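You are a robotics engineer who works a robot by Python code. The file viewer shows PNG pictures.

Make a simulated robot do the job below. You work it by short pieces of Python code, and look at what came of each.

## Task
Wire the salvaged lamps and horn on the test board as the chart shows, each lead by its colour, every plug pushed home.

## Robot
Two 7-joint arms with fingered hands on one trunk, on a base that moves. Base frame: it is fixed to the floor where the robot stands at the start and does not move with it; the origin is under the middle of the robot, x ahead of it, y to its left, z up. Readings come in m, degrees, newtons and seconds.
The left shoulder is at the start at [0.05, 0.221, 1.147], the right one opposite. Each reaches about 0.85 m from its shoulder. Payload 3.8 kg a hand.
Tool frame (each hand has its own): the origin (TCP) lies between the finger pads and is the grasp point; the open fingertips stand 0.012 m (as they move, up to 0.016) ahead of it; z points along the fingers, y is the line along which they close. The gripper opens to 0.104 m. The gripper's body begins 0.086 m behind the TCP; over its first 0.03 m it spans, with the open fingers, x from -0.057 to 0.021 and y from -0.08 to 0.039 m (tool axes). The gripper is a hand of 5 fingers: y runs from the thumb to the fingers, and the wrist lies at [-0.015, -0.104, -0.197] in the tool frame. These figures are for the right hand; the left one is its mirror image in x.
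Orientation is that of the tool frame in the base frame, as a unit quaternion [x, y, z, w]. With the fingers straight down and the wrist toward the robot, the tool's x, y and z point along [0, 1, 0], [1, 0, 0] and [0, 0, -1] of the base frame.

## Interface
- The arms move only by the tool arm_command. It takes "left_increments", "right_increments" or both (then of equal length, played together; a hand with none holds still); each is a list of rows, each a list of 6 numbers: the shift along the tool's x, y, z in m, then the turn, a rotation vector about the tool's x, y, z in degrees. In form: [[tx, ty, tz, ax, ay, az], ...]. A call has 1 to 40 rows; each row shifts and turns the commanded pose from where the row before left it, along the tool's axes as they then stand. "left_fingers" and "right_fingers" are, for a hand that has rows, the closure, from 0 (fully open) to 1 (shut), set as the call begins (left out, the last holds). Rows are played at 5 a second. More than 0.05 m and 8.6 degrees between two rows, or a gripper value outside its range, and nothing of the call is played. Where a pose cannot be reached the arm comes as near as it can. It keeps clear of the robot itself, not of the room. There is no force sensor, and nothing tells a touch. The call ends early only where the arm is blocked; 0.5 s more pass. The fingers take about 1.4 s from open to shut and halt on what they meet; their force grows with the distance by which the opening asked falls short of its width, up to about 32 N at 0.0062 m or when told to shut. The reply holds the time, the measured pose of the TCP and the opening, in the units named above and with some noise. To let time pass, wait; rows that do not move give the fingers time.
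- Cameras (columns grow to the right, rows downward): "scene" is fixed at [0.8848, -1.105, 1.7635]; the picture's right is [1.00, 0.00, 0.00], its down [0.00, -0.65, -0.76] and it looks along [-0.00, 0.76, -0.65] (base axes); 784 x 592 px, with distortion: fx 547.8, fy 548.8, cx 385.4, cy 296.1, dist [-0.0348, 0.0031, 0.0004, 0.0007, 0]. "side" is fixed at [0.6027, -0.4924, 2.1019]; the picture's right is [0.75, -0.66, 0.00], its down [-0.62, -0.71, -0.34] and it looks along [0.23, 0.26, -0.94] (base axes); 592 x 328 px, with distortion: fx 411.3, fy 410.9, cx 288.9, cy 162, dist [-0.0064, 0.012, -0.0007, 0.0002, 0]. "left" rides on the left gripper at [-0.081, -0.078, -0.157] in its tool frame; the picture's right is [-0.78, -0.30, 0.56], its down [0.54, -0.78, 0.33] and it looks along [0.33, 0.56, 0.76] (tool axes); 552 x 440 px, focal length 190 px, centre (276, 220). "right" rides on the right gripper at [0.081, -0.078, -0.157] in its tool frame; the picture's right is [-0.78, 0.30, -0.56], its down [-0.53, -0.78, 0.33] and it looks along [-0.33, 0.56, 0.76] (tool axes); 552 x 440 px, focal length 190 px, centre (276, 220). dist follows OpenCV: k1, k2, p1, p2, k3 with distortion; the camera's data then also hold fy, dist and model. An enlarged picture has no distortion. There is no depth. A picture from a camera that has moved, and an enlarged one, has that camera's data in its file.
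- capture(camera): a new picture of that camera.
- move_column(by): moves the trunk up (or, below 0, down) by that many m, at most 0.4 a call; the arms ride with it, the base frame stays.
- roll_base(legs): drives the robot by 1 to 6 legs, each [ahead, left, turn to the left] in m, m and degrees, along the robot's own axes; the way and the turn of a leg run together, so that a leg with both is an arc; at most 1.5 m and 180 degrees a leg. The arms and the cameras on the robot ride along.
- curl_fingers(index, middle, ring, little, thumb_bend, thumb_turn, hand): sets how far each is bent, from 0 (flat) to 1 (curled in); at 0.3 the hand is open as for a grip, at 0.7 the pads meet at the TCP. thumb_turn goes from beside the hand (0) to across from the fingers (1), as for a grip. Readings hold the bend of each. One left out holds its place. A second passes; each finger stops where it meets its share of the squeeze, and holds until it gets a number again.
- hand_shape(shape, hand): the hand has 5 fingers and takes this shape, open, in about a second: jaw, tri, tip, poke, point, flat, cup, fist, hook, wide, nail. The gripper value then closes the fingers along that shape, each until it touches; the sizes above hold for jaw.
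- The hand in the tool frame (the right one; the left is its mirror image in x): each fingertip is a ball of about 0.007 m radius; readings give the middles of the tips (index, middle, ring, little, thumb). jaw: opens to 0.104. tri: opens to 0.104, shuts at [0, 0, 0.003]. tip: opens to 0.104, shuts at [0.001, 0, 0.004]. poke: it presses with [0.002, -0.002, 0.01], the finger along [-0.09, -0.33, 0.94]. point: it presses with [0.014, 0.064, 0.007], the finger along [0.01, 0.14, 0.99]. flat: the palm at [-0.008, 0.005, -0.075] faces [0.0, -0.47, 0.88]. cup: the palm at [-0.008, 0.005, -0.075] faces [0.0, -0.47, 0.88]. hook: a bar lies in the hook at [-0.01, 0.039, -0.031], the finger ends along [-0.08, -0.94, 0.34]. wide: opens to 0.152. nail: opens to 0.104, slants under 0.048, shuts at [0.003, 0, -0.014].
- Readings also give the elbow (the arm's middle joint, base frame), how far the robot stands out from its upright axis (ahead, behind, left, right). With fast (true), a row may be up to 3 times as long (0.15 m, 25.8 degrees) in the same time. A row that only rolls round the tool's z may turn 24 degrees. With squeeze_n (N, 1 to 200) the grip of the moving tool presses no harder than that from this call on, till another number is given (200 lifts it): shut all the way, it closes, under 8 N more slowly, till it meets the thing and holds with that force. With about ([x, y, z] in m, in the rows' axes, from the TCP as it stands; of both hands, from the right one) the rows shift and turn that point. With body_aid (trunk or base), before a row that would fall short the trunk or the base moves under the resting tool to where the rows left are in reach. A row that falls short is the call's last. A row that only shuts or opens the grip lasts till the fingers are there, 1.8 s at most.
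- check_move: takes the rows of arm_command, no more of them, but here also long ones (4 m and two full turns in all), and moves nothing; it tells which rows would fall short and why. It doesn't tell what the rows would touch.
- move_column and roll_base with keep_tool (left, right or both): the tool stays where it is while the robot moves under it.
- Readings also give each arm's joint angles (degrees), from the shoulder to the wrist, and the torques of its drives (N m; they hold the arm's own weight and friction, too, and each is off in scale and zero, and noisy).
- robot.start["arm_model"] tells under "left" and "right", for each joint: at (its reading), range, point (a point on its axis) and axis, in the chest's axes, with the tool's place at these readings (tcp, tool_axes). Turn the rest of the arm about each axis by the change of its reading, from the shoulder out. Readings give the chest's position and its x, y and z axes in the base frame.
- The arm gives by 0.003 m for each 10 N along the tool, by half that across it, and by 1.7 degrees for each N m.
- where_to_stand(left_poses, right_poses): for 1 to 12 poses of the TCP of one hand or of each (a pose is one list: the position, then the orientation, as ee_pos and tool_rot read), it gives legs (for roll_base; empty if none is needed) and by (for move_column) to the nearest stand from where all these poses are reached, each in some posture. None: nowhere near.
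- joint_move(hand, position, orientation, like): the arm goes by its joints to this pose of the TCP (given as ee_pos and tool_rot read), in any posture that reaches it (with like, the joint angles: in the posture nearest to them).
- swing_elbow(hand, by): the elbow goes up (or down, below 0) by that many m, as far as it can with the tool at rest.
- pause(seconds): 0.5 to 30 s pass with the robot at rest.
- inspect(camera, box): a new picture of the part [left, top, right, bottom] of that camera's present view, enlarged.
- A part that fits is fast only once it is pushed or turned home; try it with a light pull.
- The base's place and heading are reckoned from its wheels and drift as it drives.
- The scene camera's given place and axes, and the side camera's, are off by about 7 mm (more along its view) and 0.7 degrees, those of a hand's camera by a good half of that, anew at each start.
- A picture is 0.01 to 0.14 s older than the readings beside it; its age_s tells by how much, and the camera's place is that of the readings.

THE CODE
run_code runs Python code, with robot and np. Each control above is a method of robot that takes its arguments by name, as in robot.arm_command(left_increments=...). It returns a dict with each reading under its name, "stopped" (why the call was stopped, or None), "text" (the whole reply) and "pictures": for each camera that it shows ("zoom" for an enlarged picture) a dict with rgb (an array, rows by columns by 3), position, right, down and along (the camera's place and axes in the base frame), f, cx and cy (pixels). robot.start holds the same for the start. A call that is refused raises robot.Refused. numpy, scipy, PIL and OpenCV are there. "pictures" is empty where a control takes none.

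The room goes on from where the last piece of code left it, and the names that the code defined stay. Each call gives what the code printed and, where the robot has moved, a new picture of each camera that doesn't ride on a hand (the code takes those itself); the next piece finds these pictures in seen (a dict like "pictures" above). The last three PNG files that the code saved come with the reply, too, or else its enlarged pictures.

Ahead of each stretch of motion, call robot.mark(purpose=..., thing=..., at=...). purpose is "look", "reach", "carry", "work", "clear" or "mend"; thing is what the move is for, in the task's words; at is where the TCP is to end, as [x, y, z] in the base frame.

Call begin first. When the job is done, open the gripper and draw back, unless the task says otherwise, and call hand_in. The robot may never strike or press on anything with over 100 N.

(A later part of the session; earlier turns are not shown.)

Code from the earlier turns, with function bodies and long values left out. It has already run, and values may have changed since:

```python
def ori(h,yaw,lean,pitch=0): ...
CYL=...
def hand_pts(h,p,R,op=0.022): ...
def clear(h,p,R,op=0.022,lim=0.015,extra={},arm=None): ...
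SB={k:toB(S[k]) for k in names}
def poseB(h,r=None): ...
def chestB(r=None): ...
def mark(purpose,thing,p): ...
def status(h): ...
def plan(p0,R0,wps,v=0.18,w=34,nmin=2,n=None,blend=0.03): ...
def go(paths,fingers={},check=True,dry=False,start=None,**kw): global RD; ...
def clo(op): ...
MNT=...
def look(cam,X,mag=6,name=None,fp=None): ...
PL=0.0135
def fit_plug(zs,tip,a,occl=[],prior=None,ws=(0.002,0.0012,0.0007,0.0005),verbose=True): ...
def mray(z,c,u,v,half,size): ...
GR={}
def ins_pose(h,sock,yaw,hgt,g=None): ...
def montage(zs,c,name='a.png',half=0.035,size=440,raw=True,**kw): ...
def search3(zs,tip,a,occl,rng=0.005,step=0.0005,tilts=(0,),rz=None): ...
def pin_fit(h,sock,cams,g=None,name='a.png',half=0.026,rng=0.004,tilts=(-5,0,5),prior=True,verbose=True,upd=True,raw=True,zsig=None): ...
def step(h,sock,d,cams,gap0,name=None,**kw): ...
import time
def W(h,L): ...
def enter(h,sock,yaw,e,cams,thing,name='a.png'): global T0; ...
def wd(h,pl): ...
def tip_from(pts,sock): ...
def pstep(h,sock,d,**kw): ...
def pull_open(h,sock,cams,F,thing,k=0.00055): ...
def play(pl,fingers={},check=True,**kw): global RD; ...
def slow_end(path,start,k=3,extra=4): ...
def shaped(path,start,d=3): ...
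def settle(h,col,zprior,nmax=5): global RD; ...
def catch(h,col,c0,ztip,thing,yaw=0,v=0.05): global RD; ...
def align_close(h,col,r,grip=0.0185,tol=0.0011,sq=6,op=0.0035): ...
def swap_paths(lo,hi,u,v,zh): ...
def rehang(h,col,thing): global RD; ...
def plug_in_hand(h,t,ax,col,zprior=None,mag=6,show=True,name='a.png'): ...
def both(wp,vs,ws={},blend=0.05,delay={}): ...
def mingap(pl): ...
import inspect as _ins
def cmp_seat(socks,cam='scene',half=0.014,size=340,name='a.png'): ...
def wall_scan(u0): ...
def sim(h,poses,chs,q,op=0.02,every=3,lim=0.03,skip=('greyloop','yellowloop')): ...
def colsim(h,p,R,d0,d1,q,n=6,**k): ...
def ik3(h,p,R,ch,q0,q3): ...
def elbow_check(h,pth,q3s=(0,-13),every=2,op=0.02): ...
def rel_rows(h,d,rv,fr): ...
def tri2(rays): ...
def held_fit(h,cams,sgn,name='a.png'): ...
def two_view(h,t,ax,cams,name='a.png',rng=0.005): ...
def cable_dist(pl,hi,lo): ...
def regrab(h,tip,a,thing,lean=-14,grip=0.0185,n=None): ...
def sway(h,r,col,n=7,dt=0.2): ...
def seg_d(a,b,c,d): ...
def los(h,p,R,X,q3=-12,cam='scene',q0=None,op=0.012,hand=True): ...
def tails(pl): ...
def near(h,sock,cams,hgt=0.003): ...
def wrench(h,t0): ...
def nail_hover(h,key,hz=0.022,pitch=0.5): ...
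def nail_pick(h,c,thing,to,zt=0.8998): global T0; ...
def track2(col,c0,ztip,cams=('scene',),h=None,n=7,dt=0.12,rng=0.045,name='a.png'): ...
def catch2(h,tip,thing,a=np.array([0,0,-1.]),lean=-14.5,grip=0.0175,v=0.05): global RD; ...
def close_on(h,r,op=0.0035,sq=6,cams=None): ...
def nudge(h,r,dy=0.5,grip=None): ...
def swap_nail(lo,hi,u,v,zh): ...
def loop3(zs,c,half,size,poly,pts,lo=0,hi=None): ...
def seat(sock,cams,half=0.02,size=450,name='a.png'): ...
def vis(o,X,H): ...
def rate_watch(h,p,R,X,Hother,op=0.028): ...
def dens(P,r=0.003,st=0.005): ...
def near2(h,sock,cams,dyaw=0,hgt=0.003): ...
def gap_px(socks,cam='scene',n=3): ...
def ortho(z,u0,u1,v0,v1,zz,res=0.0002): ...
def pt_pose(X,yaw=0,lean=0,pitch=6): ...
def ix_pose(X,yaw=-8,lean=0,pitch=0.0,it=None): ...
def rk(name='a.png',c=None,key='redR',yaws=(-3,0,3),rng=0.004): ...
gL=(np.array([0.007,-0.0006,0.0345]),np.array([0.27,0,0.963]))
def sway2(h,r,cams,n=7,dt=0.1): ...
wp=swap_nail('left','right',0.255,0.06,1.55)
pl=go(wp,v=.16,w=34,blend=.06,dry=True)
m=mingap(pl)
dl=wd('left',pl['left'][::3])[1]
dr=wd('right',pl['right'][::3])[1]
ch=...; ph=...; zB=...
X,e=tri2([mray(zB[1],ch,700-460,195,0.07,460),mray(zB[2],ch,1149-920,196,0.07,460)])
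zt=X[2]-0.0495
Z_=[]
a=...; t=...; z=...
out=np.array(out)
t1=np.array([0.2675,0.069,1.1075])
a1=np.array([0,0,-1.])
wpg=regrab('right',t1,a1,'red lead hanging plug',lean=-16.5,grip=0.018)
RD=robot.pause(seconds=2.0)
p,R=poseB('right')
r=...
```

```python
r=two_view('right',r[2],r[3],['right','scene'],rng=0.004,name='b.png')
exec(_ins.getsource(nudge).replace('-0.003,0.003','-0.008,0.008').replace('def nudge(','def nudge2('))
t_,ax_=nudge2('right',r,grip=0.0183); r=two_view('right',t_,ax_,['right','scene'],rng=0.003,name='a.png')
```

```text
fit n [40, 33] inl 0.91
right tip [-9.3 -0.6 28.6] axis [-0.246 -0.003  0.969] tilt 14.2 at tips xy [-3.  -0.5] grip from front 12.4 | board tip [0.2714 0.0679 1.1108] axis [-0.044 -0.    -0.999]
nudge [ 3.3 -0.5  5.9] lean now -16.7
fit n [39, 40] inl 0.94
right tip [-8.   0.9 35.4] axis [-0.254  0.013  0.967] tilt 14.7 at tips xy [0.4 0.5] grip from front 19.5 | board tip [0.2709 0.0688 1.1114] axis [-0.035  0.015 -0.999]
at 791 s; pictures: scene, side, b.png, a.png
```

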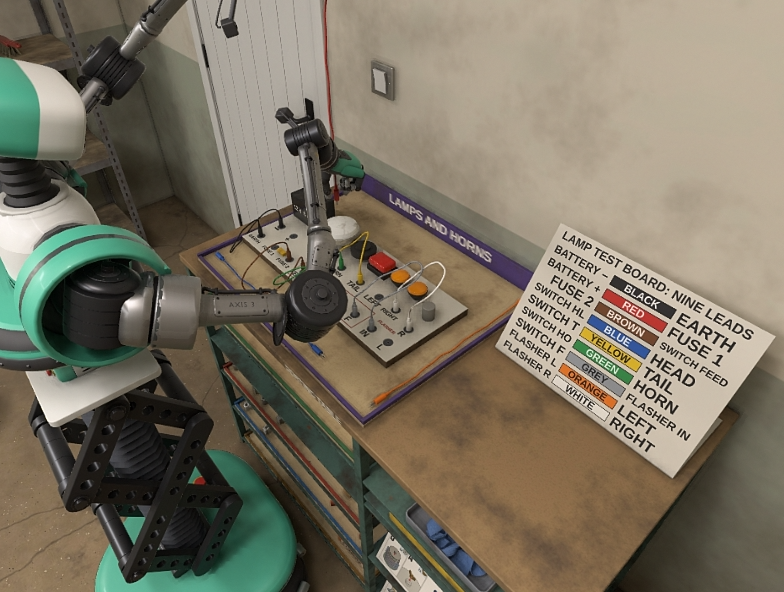

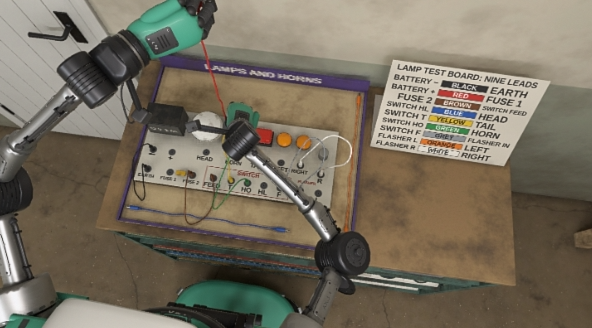

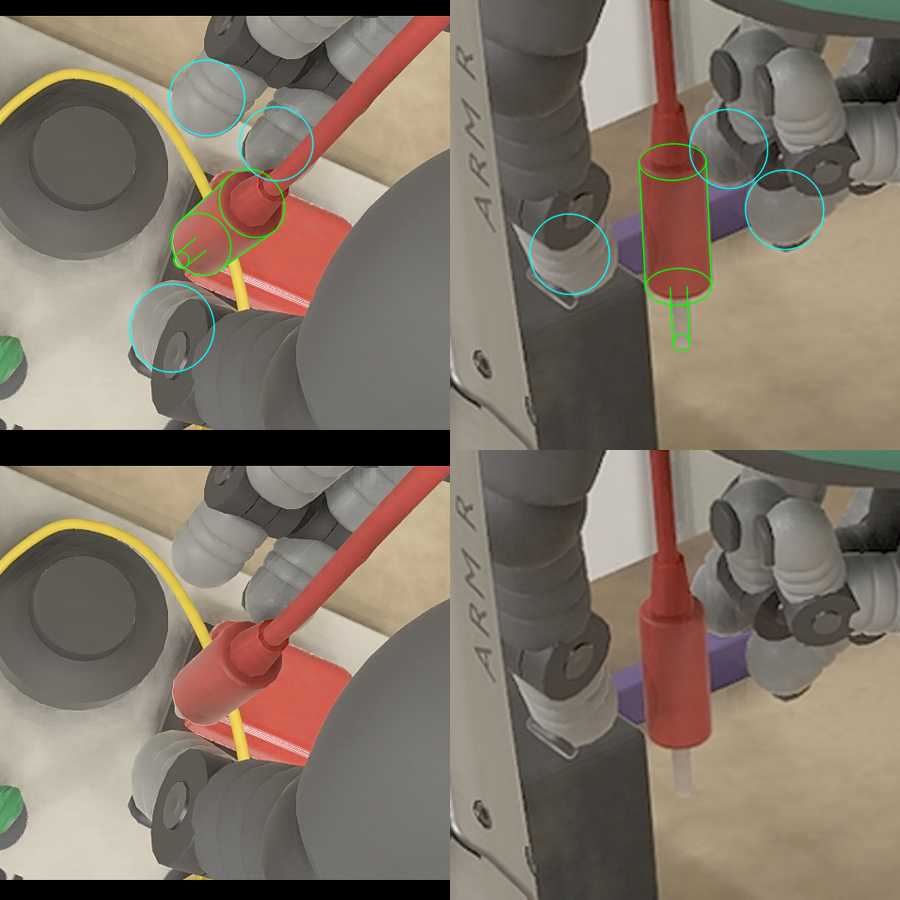

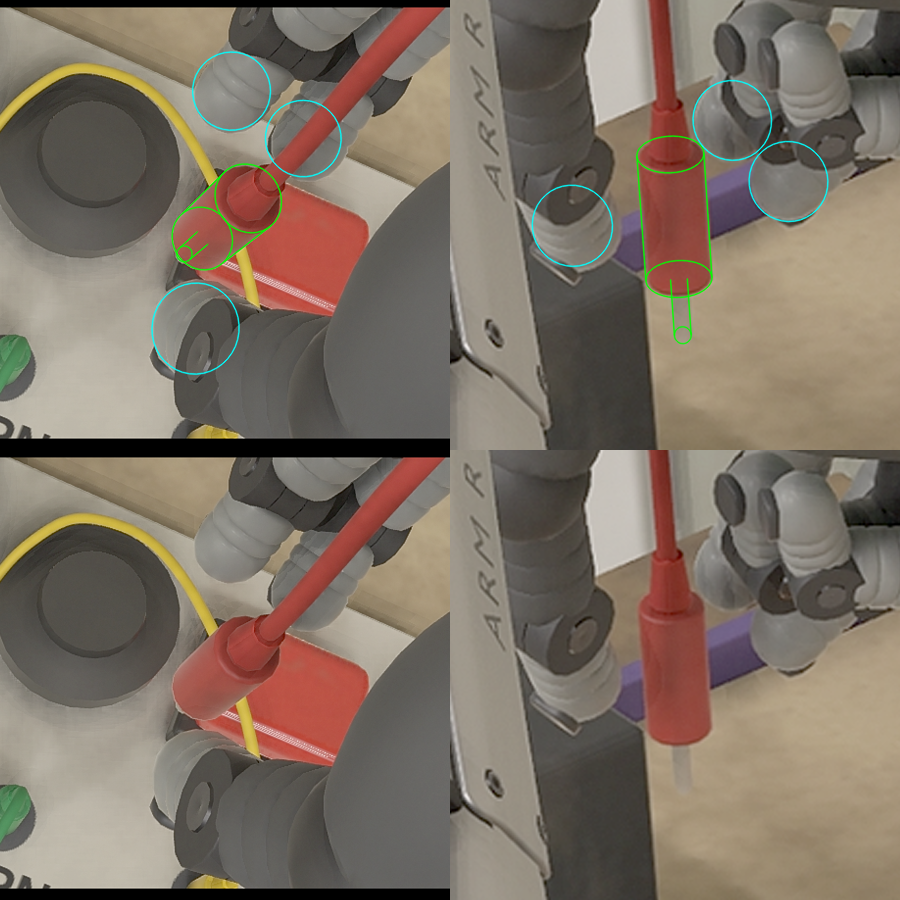

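```python
r=close_on('right',r)
X=SB['FUSE1']; YL=-22
pL_,RL_=ins_pose('left','FUSE1',YL,0.003,gL); HL_=np.vstack(list(hand_pts('left',pL_,RL_,0.008).values())); res=[]; pc,Rc_=poseB('right')
for u in (0.19,0.22,0.25,0.28):
  for v in (0.03,0.06,0.09,0.12):
    for z in (1.08,1.11,1.14):
      for yaw in (-15,0,15,30):
        for lean in (-40,-30,-20,-10):
            p=np.array([u,v,z]); R=ori('right',yaw,lean)
            o=p+R@MNT['right'][0]; d=(R@MNT['right'][1]).T@(X-o)
            if d[2]<=0 or abs(d[0]/d[2])>1.25 or abs(d[1]/d[2])>1.0 or vis(o,X,HL_)<0.008: continue
            l=[los('right',p,R,X+[0,0,dd],q3=q3,q0=RD['right_joint angles'])[0] for dd,q3 in ((0,-45),(0.035,-45),(0.01,-25))]
            if min(l)<22: continue
            r_=rate_watch('right',p,R,X,HL_,op=0.008)
            if r_['gap']>35: res.append((u,v,z,yaw,lean,r_,l))
print(len(res))
for r_ in sorted(res,key=lambda r:r[5]['dist'])[:14]: print(r_)
```

```text
tips [[0.0097, 0.0088, 0.0036], [-0.0084, 0.0084, 0.0045], [0.0, -0.0106, 0.003]]
fit n [16, 29] inl 0.98
right tip [-6.2  1.6 35.3] axis [-0.192  0.01   0.981] tilt 11.1 at tips xy [0.  1.2] grip from front 19.0 | board tip [0.2692 0.0698 1.1116] axis [-0.098  0.013 -0.995]
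193
(0.19, 0.09, 1.08, 15, -40, {'px': array([-82.,  88.]), 'dist': np.float64(0.383), 'az': 8, 'el': 62, 'vo': 9, 'vs': 53, 'gap': 122}, [45, 54, 27])
(0.22, 0.09, 1.08, 15, -30, {'px': array([-116.,   68.]), 'dist': np.float64(0.386), 'az': 5, 'el': 62, 'vo': 9, 'vs': 53, 'gap': 149}, [43, 52, 24])
(0.19, 0.03, 1.08, 30, -40, {'px': array([-48.,  43.]), 'dist': np.float64(0.39), 'az': -5, 'el': 60, 'vo': 12, 'vs': 33, 'gap': 105}, [47, 57, 31])
(0.19, 0.06, 1.08, 30, -40, {'px': array([-61.,  53.]), 'dist': np.float64(0.39), 'az': 4, 'el': 60, 'vo': 10, 'vs': 44, 'gap': 110}, [51, 61, 35])
(0.22, 0.12, 1.08, 0, -40, {'px': array([-111.,  129.]), 'dist': np.float64(0.39), 'az': 13, 'el': 60, 'vo': 8, 'vs': 53, 'gap': 157}, [47, 56, 30])
(0.19, 0.09, 1.08, 30, -40, {'px': array([-75.,  65.]), 'dist': np.float64(0.392), 'az': 12, 'el': 60, 'vo': 9, 'vs': 52, 'gap': 122}, [42, 58, 34])
(0.28, 0.09, 1.08, 30, -10, {'px': array([-167.,  -16.]), 'dist': np.float64(0.392), 'az': -1, 'el': 58, 'vo': 12, 'vs': 53, 'gap': 203}, [49, 57, 31])
(0.28, 0.12, 1.08, 0, -20, {'px': array([-209.,   98.]), 'dist': np.float64(0.392), 'az': 13, 'el': 60, 'vo': 8, 'vs': 53, 'gap': 211}, [44, 52, 24])
(0.25, 0.12, 1.08, 0, -30, {'px': array([-155.,  114.]), 'dist': np.float64(0.393), 'az': 13, 'el': 60, 'vo': 8, 'vs': 53, 'gap': 184}, [46, 54, 27])
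(0.28, 0.06, 1.08, 30, -10, {'px': array([-145.,  -23.]), 'dist': np.float64(0.393), 'az': -9, 'el': 58, 'vo': 13, 'vs': 53, 'gap': 195}, [44, 51, 25])
(0.28, 0.12, 1.08, 30, -10, {'px': array([-191.,   -8.]), 'dist': np.float64(0.393), 'az': 7, 'el': 58, 'vo': 10, 'vs': 53, 'gap': 214}, [43, 57, 32])
(0.22, 0.06, 1.08, 30, -30, {'px': array([-87.,  32.]), 'dist': np.float64(0.395), 'az': -1, 'el': 60, 'vo': 11, 'vs': 53, 'gap': 138}, [50, 59, 33])
(0.22, 0.03, 1.08, 30, -30, {'px': array([-73.,  23.]), 'dist': np.float64(0.396), 'az': -10, 'el': 60, 'vo': 12, 'vs': 53, 'gap': 134}, [45, 53, 27])
(0.22, 0.09, 1.08, 30, -30, {'px': array([-103.,   42.]), 'dist': np.float64(0.396), 'az': 8, 'el': 60, 'vo': 9, 'vs': 53, 'gap': 147}, [49, 60, 35])
at 793 s; pictures: scene, side, a.png
```

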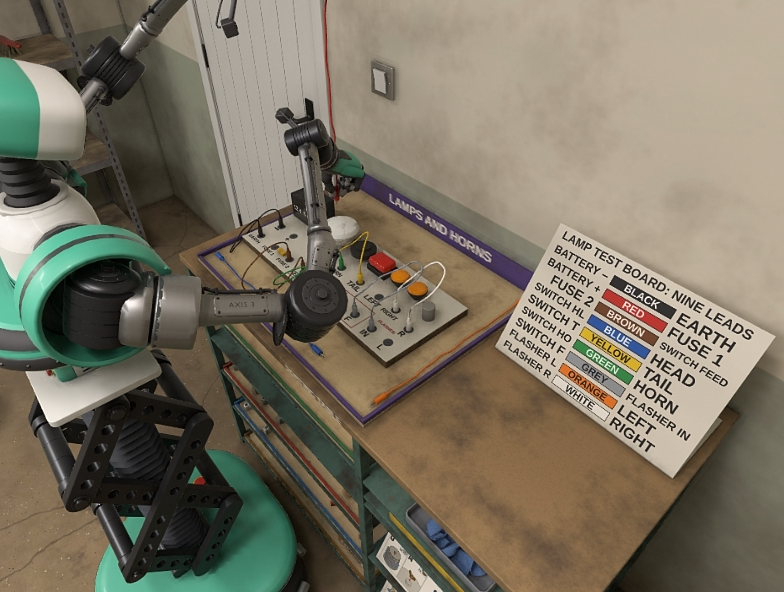

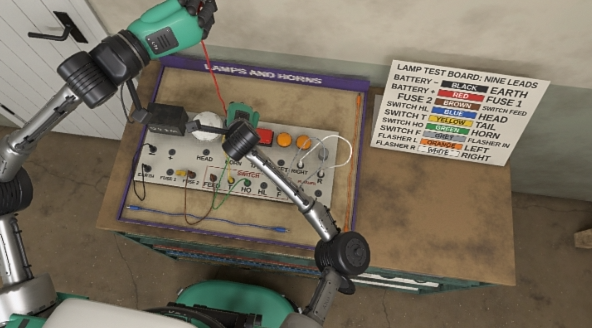

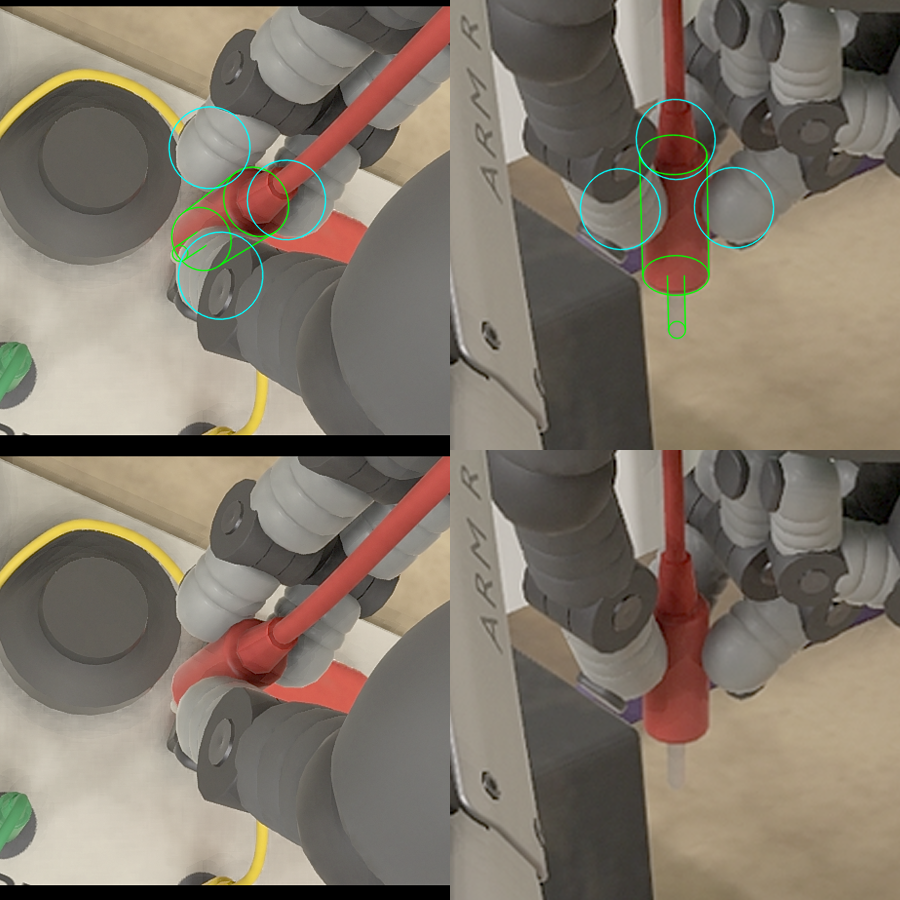

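```python
tgt=ins_pose('left','FUSE1',YL,0.012)
wp={'left':W('left',[((0.135,0.085,1.40),(-58,40,10)),((0.045,0.04,1.23),(-32,6,0))])+[(tgt[0]+[-0.008,0.004,0.10],tgt[1]),(tgt[0]+[0,0,0.015],tgt[1]),tgt],
    'right':W('right',[((0.255,0.07,1.125),(20,-20,0))])}
pL=slow_end(plan(*poseB('left'),wp['left'],v=0.15,w=34,blend=0.05),poseB('left'),k=3,extra=3); pR=[poseB('right')]*8+plan(*poseB('right'),wp['right'],v=0.02,w=8)
n=max(len(pL),len(pR)); pl={'left':pL+[pL[-1]]*(n-len(pL)),'right':pR+[pR[-1]]*(n-len(pR))}; print(n); m=mingap(pl); tails(pl)
print([clear('left',*x,0.012,lim=0.015) for x in pl['left'][-8::2]],[los('right',*pR[-1],X+[0,0,dd],q3=q3,q0=RD['right_joint angles']) for dd,q3 in ((0,-50),(0.035,-50),(0.01,-30))],rate_watch('right',*pR[-1],X,HL_,op=0.008))
if m>0.04:
    mark('carry','red lead plug to FUSE 1',tgt[0])
    if play(pl):
        status('left'); status('right'); print(RD['left_fingertips'],RD['right_fingertips'])
        cams=['left','right','scene']; tip,a,zs=pin_fit('left','FUSE1',cams,rng=0.005,tilts=(-12,-8,-4,0,4,8,12))
```

```text
28
min gap 0.101 dist [0.4, 0.37, 0.33, 0.3, 0.27, 0.25, 0.24, 0.23, 0.22, 0.21, 0.22, 0.24, 0.25, 0.26]
tail to tail [0.388, 0.378, 0.361, 0.341, 0.324, 0.307, 0.293, 0.28, 0.267, 0.255, 0.246, 0.24, 0.236, 0.235, 0.23, 0.221, 0.214, 0.211, 0.212, 0.216, 0.224, 0.234, 0.243, 0.249, 0.254, 0.256, 0.257, 0.258]
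[[], [], [], []] [(42, 0), (49, 0), (26, 0)] {'px': array([-129.,   34.]), 'dist': np.float64(0.431), 'az': -3, 'el': 64, 'vo': 10, 'vs': 53, 'gap': 190}
left p [ 0.0672 -0.0008  0.9613] q [67.9, 68.1, -85.1, 110.1, 63.5, -36.3, 31.4] elb [-0.219 -0.343  1.229] op 0.0029 tips [-0.0082, 0.0113, 0.0045] [-0.0011, -0.0099, 0.0029] stop None
right p [0.2541 0.0707 1.1264] q [66.0, 23.6, -50.3, 88.4, 59.2, -74.4, 36.3] elb [ 0.583 -0.214  1.178] op 0.0047 tips [0.0097, 0.0088, 0.0036] [0.0, -0.0106, 0.003] stop None
[[-0.0082, 0.0113, 0.0045], [0.0084, 0.0087, 0.0038], [0.025, -0.007, -0.0568], [0.0372, -0.0077, -0.0631], [-0.0011, -0.0099, 0.0029]] [[0.0097, 0.0088, 0.0036], [-0.0084, 0.0084, 0.0045], [-0.0254, -0.0047, -0.066], [-0.036, -0.005, -0.0699], [0.0, -0.0106, 0.003]]
left [-1.3  0.3] 70; right [-1.  1.] 68; fit n [14, 17, 30] inl 0.99
left tip [10.6  1.7 35.1] axis [ 0.345 -0.023  0.938] tilt 20.3 at tips xy [-1.   2.5] grip from front 20.2 | board tip [0.0642 0.005  0.9251] axis [-0.163  0.113 -0.98 ]
  pin - socket (mm) [-4.54  5.19 10.5 ] lean (u,v) [ 9.3 -6.5]
at 799 s; pictures: scene, side, a.png
```

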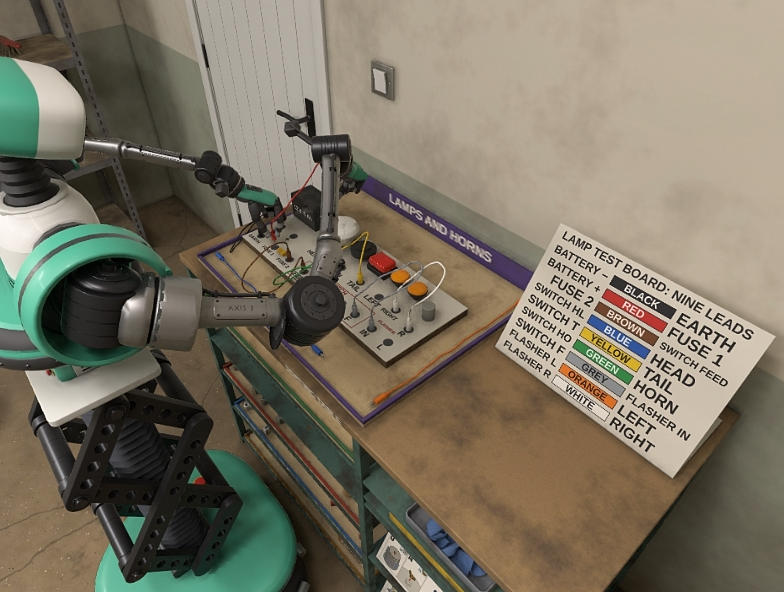

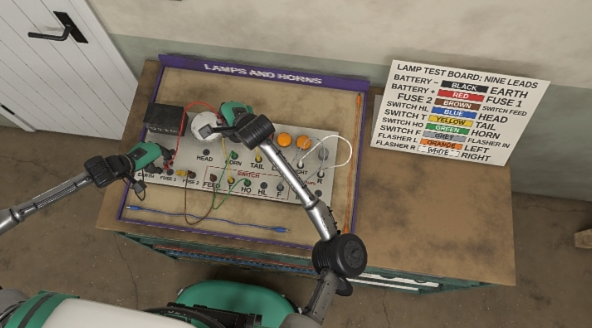

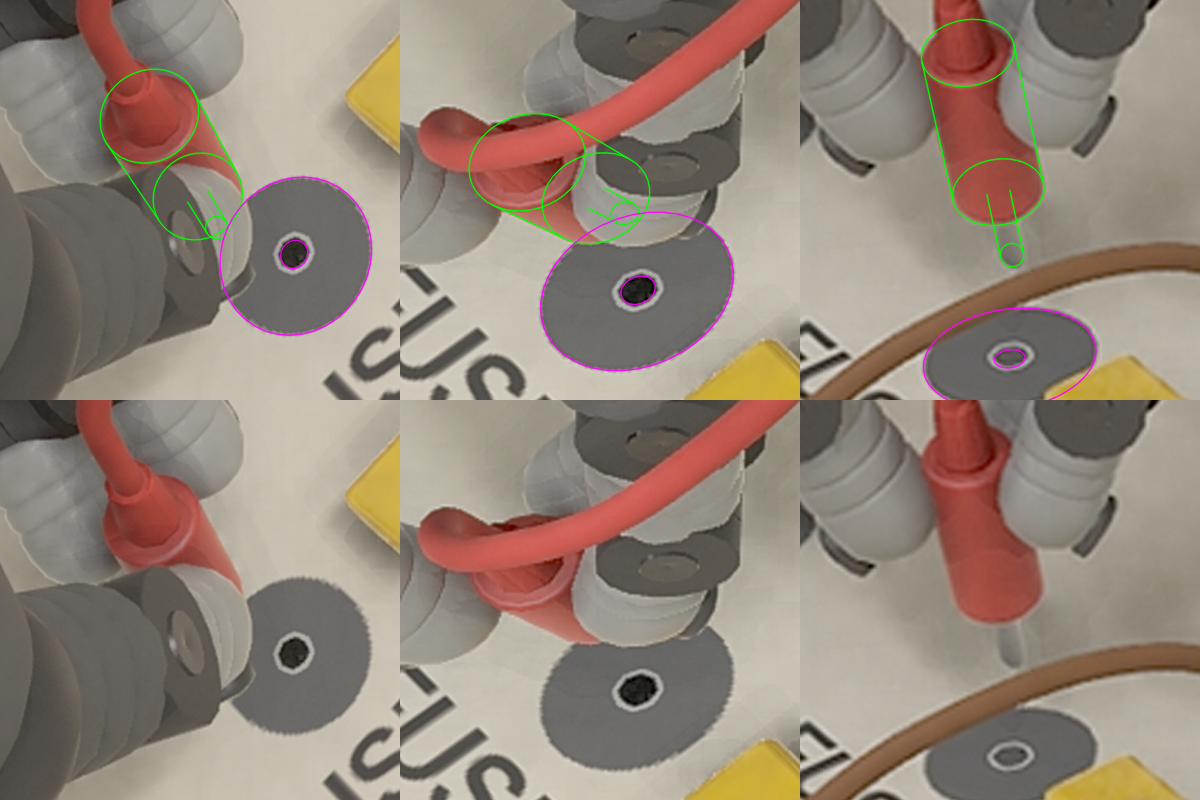

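```python
print(clear('left',*ins_pose('left','FUSE1',YL,-PL),0.008,lim=0.016))
e=near2('left','FUSE1',cams,dyaw=0,hgt=0.003)
```

```text
[(13, 'idxtip', 'board'), (13, 'idxtip', 'fuse'), (13, 'thtip', 'board'), (14, 'lit', 'plugEARTH')]
left [-1.4 -1.1] 44; right [-1.  1.] 61; fit n [15, 19, 31] inl 0.95
  pin - socket (mm) [ 0.45 -0.11  2.74] lean (u,v) [-0.7  0.1] in tool [10.3  0.9 35.9]
at 800 s; pictures: scene, side, a.png
```

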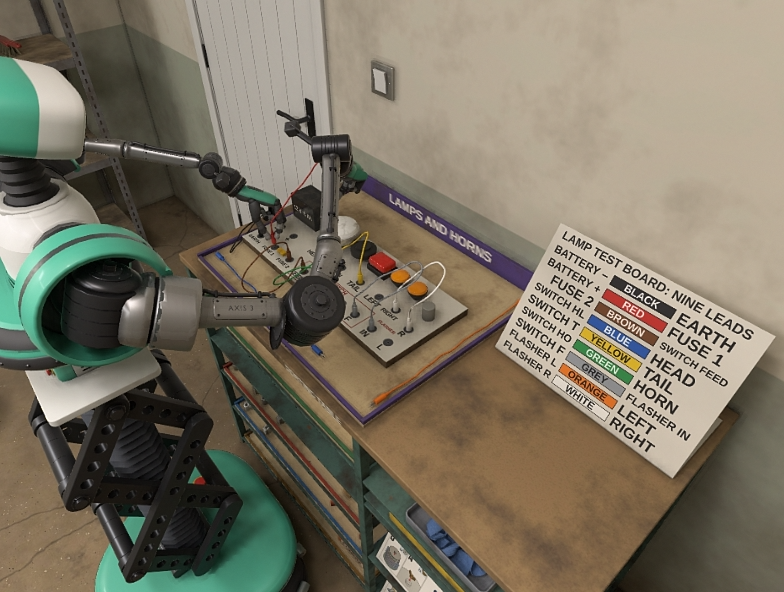

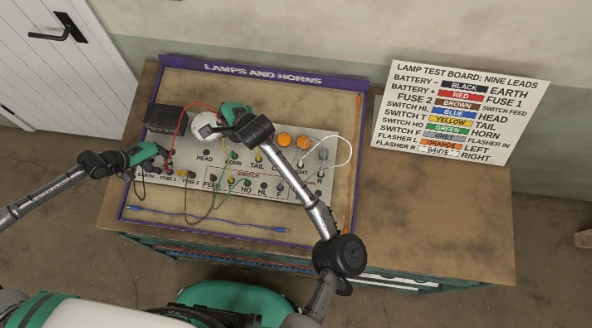

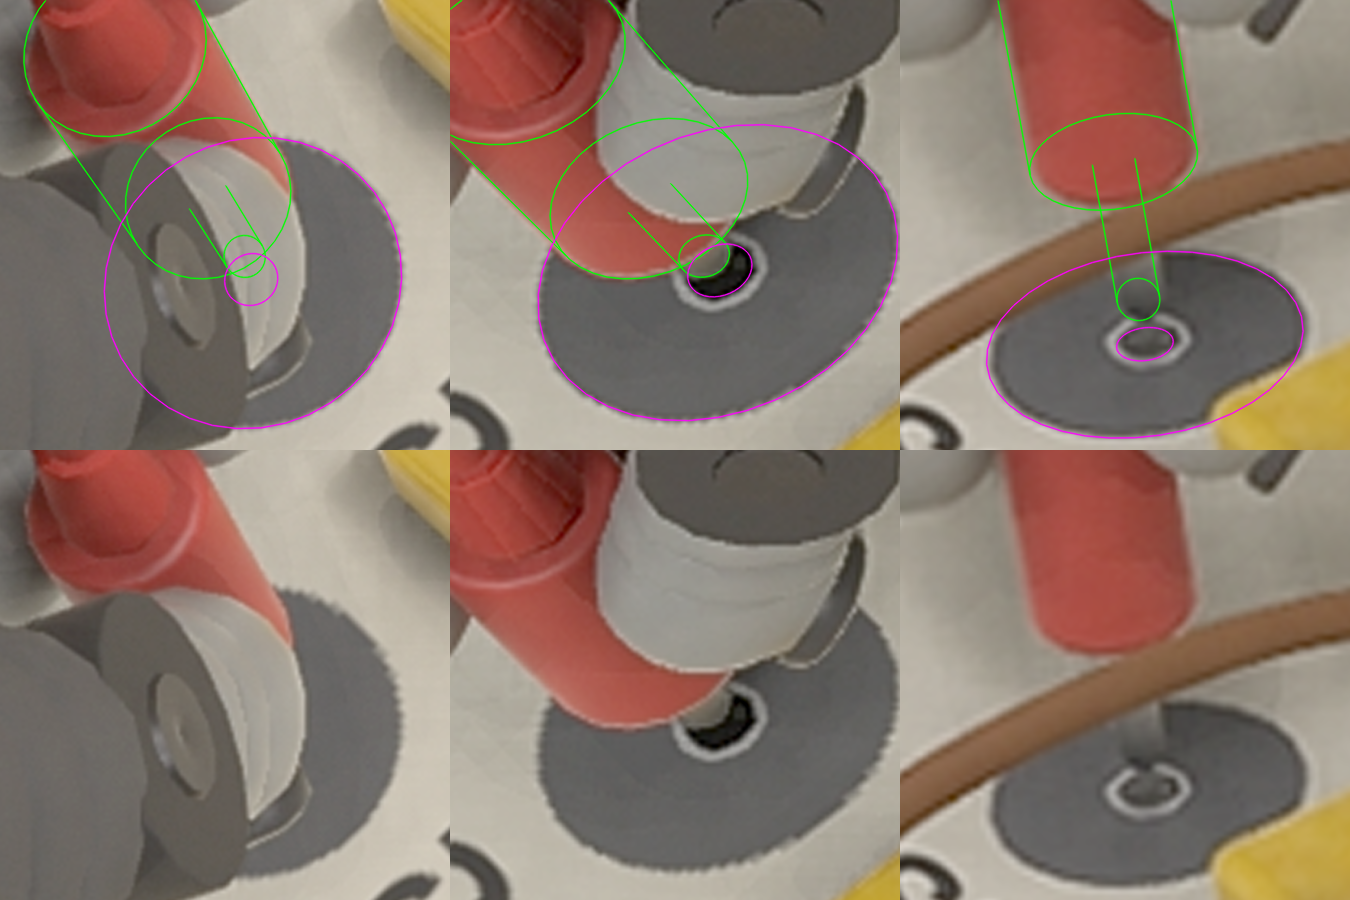

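```python
g,a,F=enter('left','FUSE1',YL,e*[0.9,0.9,1],cams,'red lead plug into FUSE 1',name='b.png'); print(RD['left_fingertips'])
if g<0.0112 and F[2]<6 and np.degrees(np.linalg.norm(a[:2]))<6:
    g,a,F=step('left','FUSE1',np.r_[np.clip(a[:2]*0.012,-0.001,0.001)+[-0.0002,-0.0006],-0.0075],cams,0.005,name='a.png',fingers=1,squeeze_n=10); print(RD['left_fingertips'])
```

```text
F [-0.2  0.3  3. ] [[9.6, 5.8, 31.9], [-5.2, 10.0, 26.4], [-4.9, -11.2, 30.3]]
left shift [-0.8 -2.1] 32; right shift [-1.1  1.2] 53; fit n [17, 17, 17] inl 0.95
FUSE1 gap 9.8 mm (search 10.0) lean (u,v) deg [ 0.1 -1.7]
[[-0.0082, 0.0113, 0.0045], [0.008, 0.0096, 0.0043], [0.025, -0.007, -0.0568], [0.0372, -0.0077, -0.0631], [-0.0011, -0.0099, 0.0029]]
moved [-1.3 -0.2 -7.3] F [-0.1  0.6  6.3] [[8.0, 4.5, 25.7], [-7.5, 9.6, 19.0], [-5.8, -9.5, 22.2]]
left shift [-0.6 -0.1] 42; right shift [-1.  1.] 54; fit n [15, 12, 14] inl 1.00
FUSE1 gap 5.9 mm (search 6.0) lean (u,v) deg [-2.   1.7]
[[-0.0088, 0.0102, 0.0035], [0.0088, 0.009, 0.0041], [0.024, -0.0068, -0.0633], [0.0368, -0.0077, -0.068], [-0.0005, -0.008, 0.0036]]
at 803 s; pictures: scene, side, b.png, a.png
```

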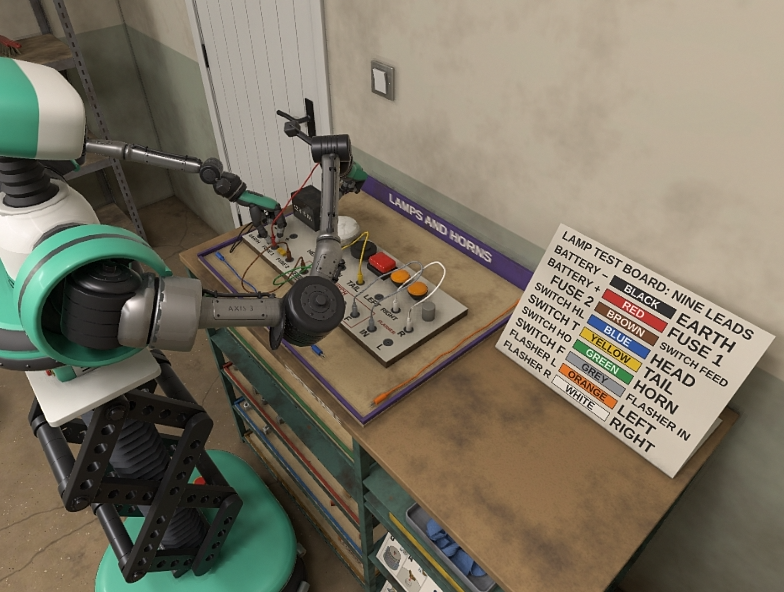

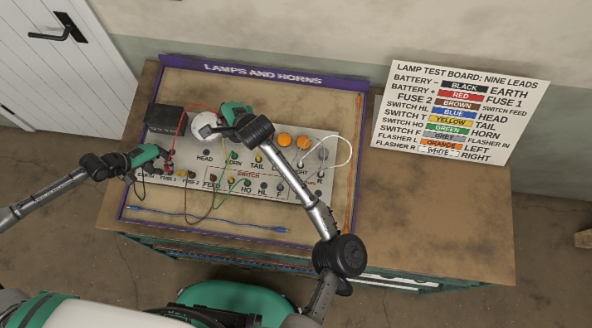

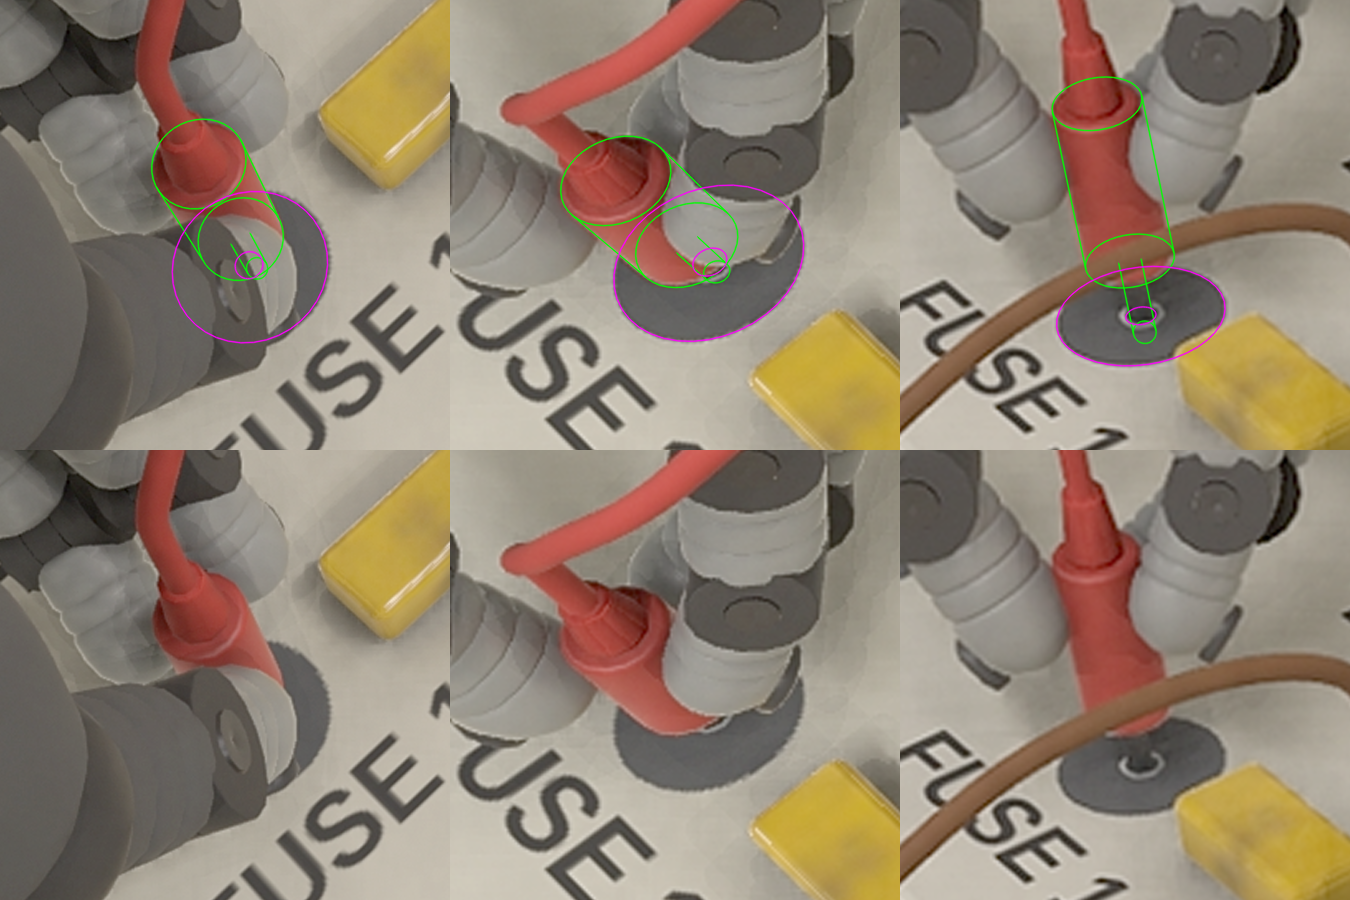

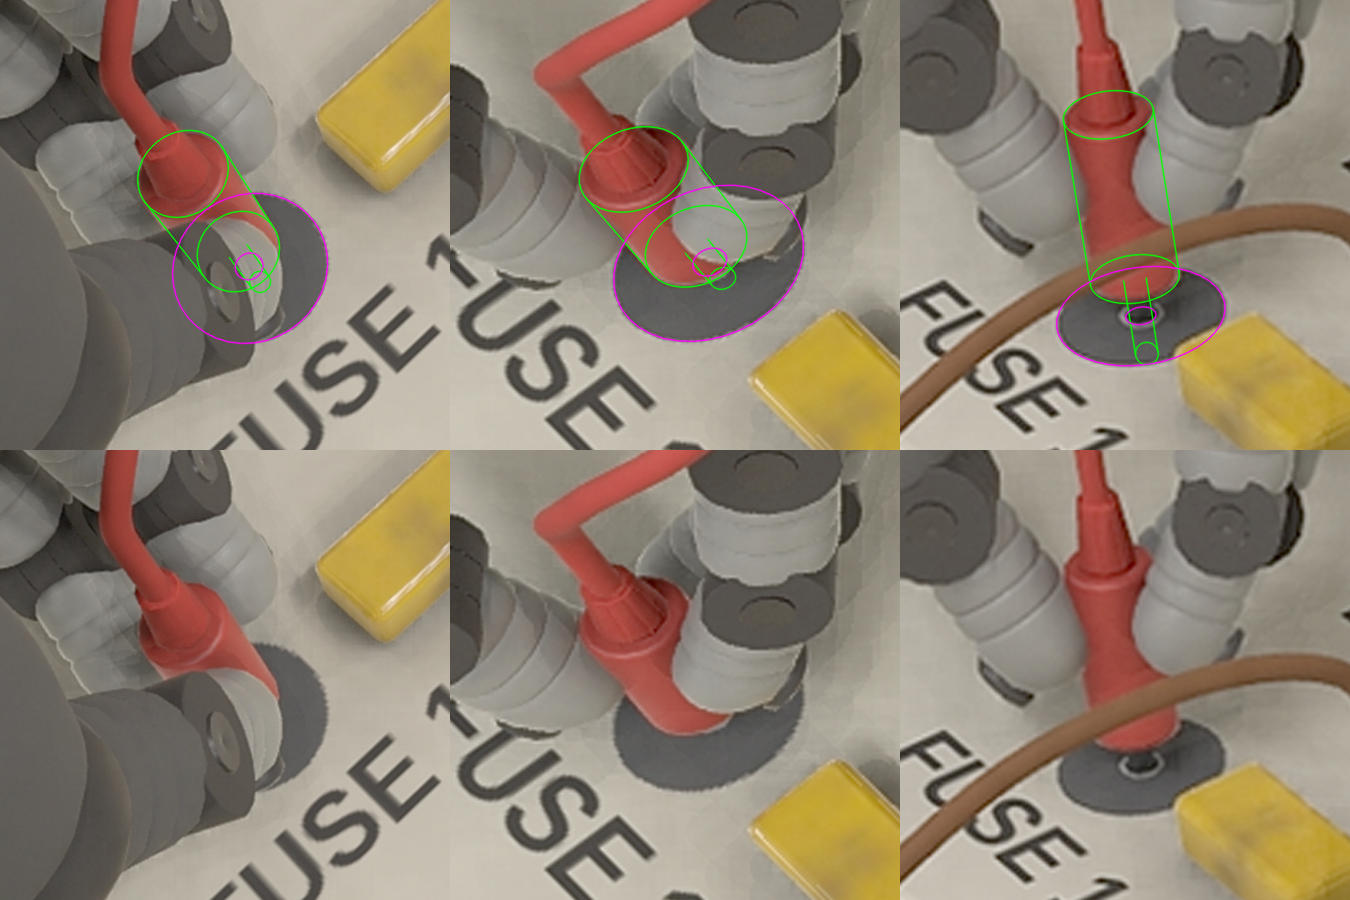

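```python
g,a,F=step('left','FUSE1',[0.0009,-0.0012,-0.0072],cams,0.001,name='a.png'); print(RD['left_fingertips'])
```

```text
moved [ 0.3 -0.8 -6.8] F [-3.5  1.7  9.8] [[8.3, 3.8, 19.0], [-7.6, 9.0, 11.8], [-5.8, -9.8, 18.1]]
left shift [-0.6  0.5] 36; right shift [-1.  1.] 39; fit n [14, 11, 12] inl 0.96
FUSE1 gap 0.7 mm (search 0.5) lean (u,v) deg [-0.6  1.3]
[[-0.0088, 0.0102, 0.0035], [0.0094, 0.009, 0.0044], [0.0246, -0.0047, -0.0668], [0.0369, -0.0058, -0.0702], [-0.0011, -0.0076, 0.0009]]
at 804 s; pictures: scene, side, a.png
```

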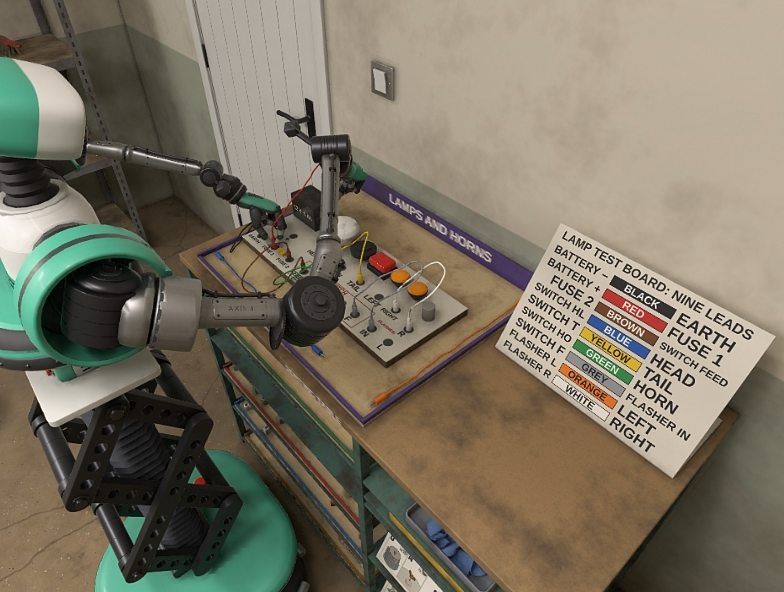

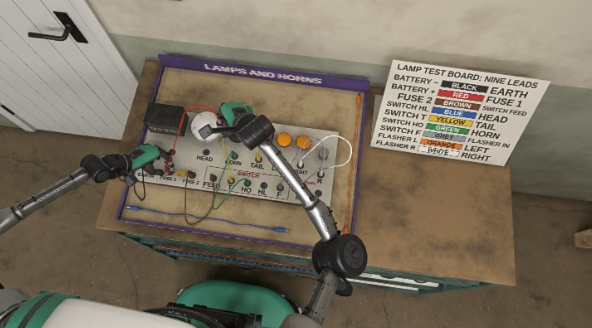

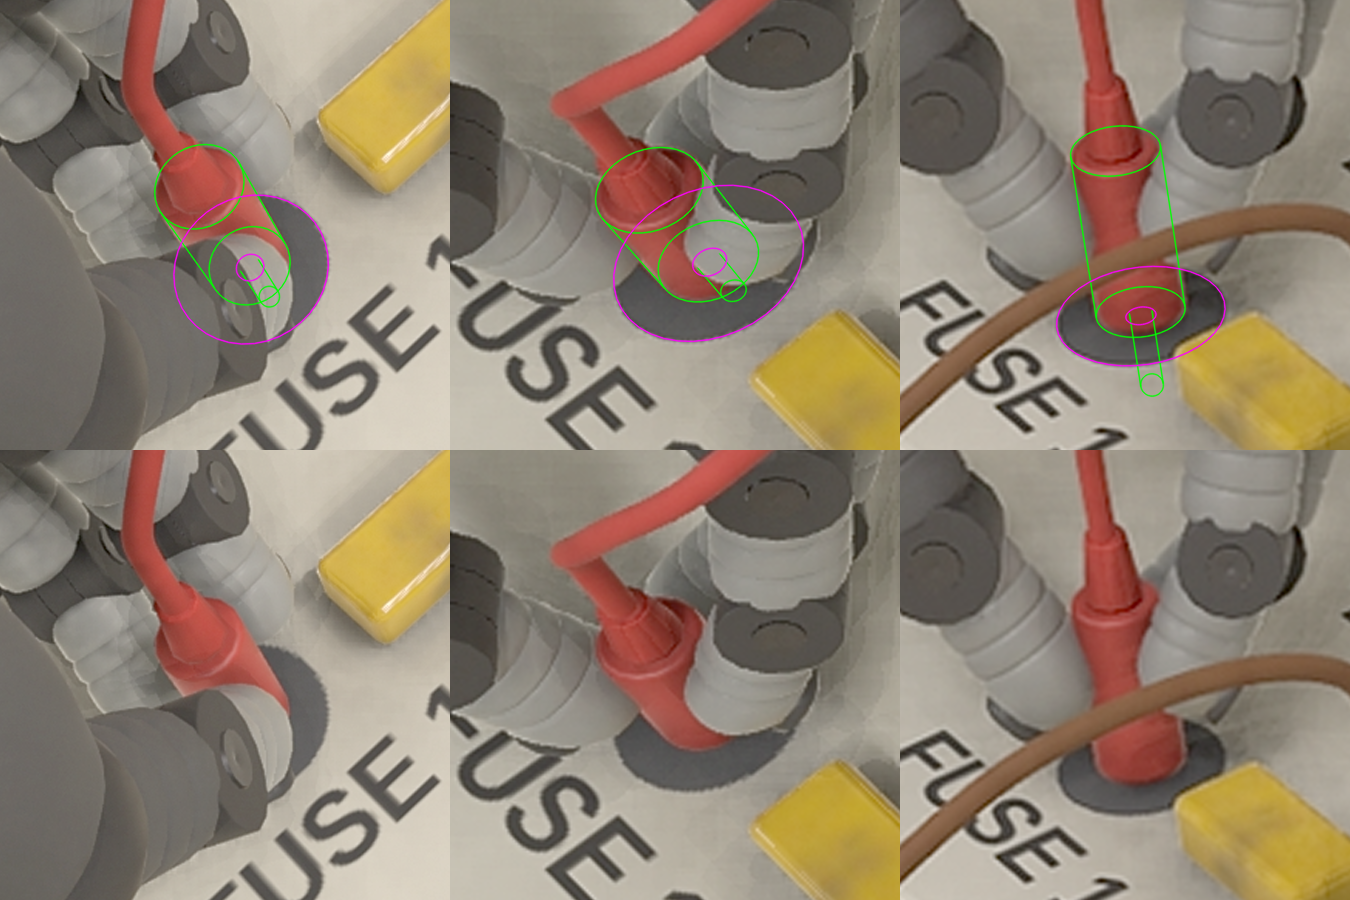

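```python
F=pstep('left','FUSE1',[-0.0005,-0.0003,-0.003]); print(gap_px(['FUSE1','FUSE2','FEED','EARTH']))
cmp_seat(['FUSE1','FUSE2','FEED','EARTH'],name='b.png')
```

```text
cmd [-0.5 -0.3 -3. ] moved [ 0.2 -0.3 -0.5] F [-2.9 -1.3 14.2] [[8.5, 3.4, 18.5], [-7.4, 8.7, 11.3], [-5.5, -10.2, 17.6]] [ 0.0102  0.009  -0.0076]
{'FUSE1': 1.2, 'FUSE2': 0.03, 'FEED': 0.17, 'EARTH': 0.17}
at 804 s; pictures: scene, side, b.png
```

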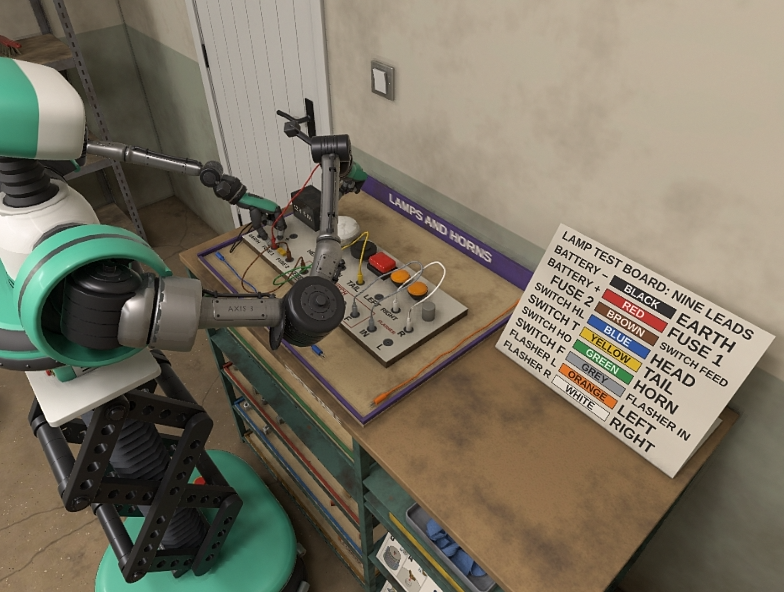

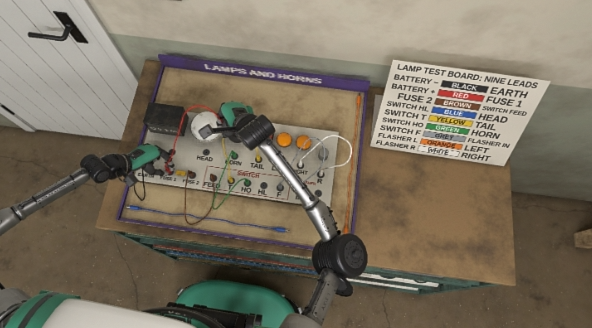

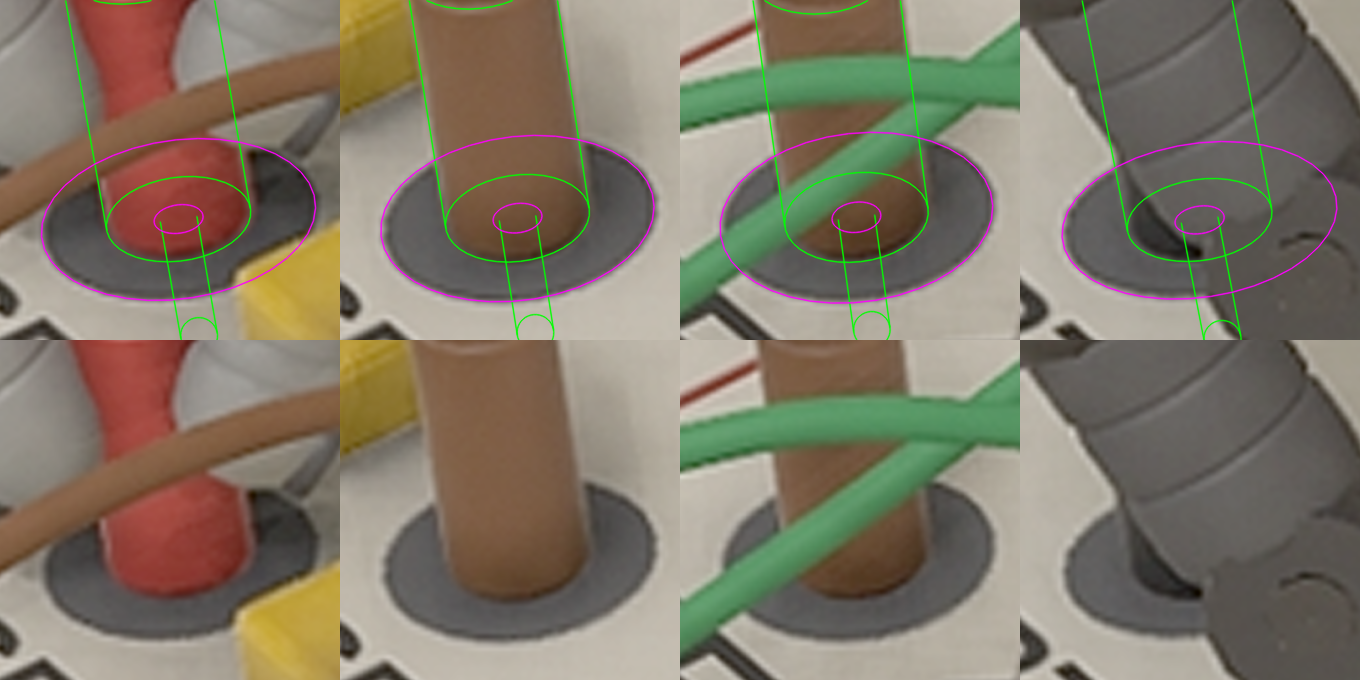

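```python
g,a=pull_open('left','FUSE1',cams,F,'red lead plug in FUSE 1',k=0.00052)
CYL['plugFUSE1']=(SB['FUSE1'][0],SB['FUSE1'][1],0.006,0.951)
X=SB['BAT+']; gR2=(np.array([-0.009,0.001,0.0352]),np.array([-0.29,0.0,0.957]))
for g_ in (GR['right'],gR2):
  for yaw in(-20,-10,0,10):
    p,R=ins_pose('right','BAT+',yaw,-PL,g_); q,e,P=ik3('right',p,R,chestB(),[45,-20,-40,60,0,-60,45],-40)
    print(yaw,q.round(0),round(np.linalg.norm(P[5]-P[1]),3),[c for c in clear('right',p,R,0.012,lim=0.02,arm=P) if c[2]!='board'],[los('right',*ins_pose('right','BAT+',yaw,0.003,g_),X+[0,0,0.008],q3,q0=q) for q3 in(-25,-45)])
```

```text
pull [-1.7  1.5 -1.1] [[9.2, 4.8, 19.0], [-7.3, 9.1, 12.3], [-6.3, -10.9, 17.9]]
pull [-0.3  5.4 -6.4] [[9.3, 4.7, 19.4], [-7.2, 9.0, 12.7], [-6.6, -11.2, 17.3]]
0.0279
left shift [-1.5  0.1] 59; right shift [-0.6  1.2] 53; fit n [18, 28, 24] inl 1.00
FUSE1 gap -0.2 mm (search 0.0) lean (u,v) deg [-0.9 -1. ]
-20 [ 51. -32. -40.  38. -19. -71.  77.] 0.606 [(19, 'mid', 'bat')] [(19, 4), (19, 4)]
-10 [ 48. -28. -40.  45. -14. -68.  65.] 0.596 [(13, 'mid', 'bat'), (19, 'idx', 'bat')] [(18, 4), (18, 4)]
0 [ 47. -25. -40.  49.  -7. -65.  53.] 0.589 [(9, 'mid', 'bat'), (18, 'idx', 'bat'), (20, 'ring', 'bat')] [(16, 4), (16, 4)]
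10 [ 47. -22. -40.  50.   1. -62.  41.] 0.587 [(6, 'mid', 'bat'), (12, 'ring', 'bat'), (18, 'idx', 'bat'), (18, 'lit', 'head')] [(14, 4), (14, 4)]
-20 [ 44. -28. -40.  49. -20. -70.  77.] 0.59 [] [(14, 4), (14, 4)]
-10 [ 43. -24. -40.  53. -13. -66.  65.] 0.581 [(14, 'mid', 'bat')] [(17, 4), (17, 4)]
0 [ 43. -21. -40.  55.  -4. -63.  53.] 0.577 [(9, 'mid', 'bat'), (18, 'idx', 'bat'), (19, 'lit', 'head')] [(16, 4), (16, 4)]
10 [ 45. -19. -40.  55.   6. -60.  41.] 0.578 [(6, 'mid', 'bat'), (13, 'ring', 'bat'), (14, 'lit', 'head'), (17, 'idx', 'bat')] [(14, 4), (14, 4)]
at 808 s; pictures: scene, side, a.png
```

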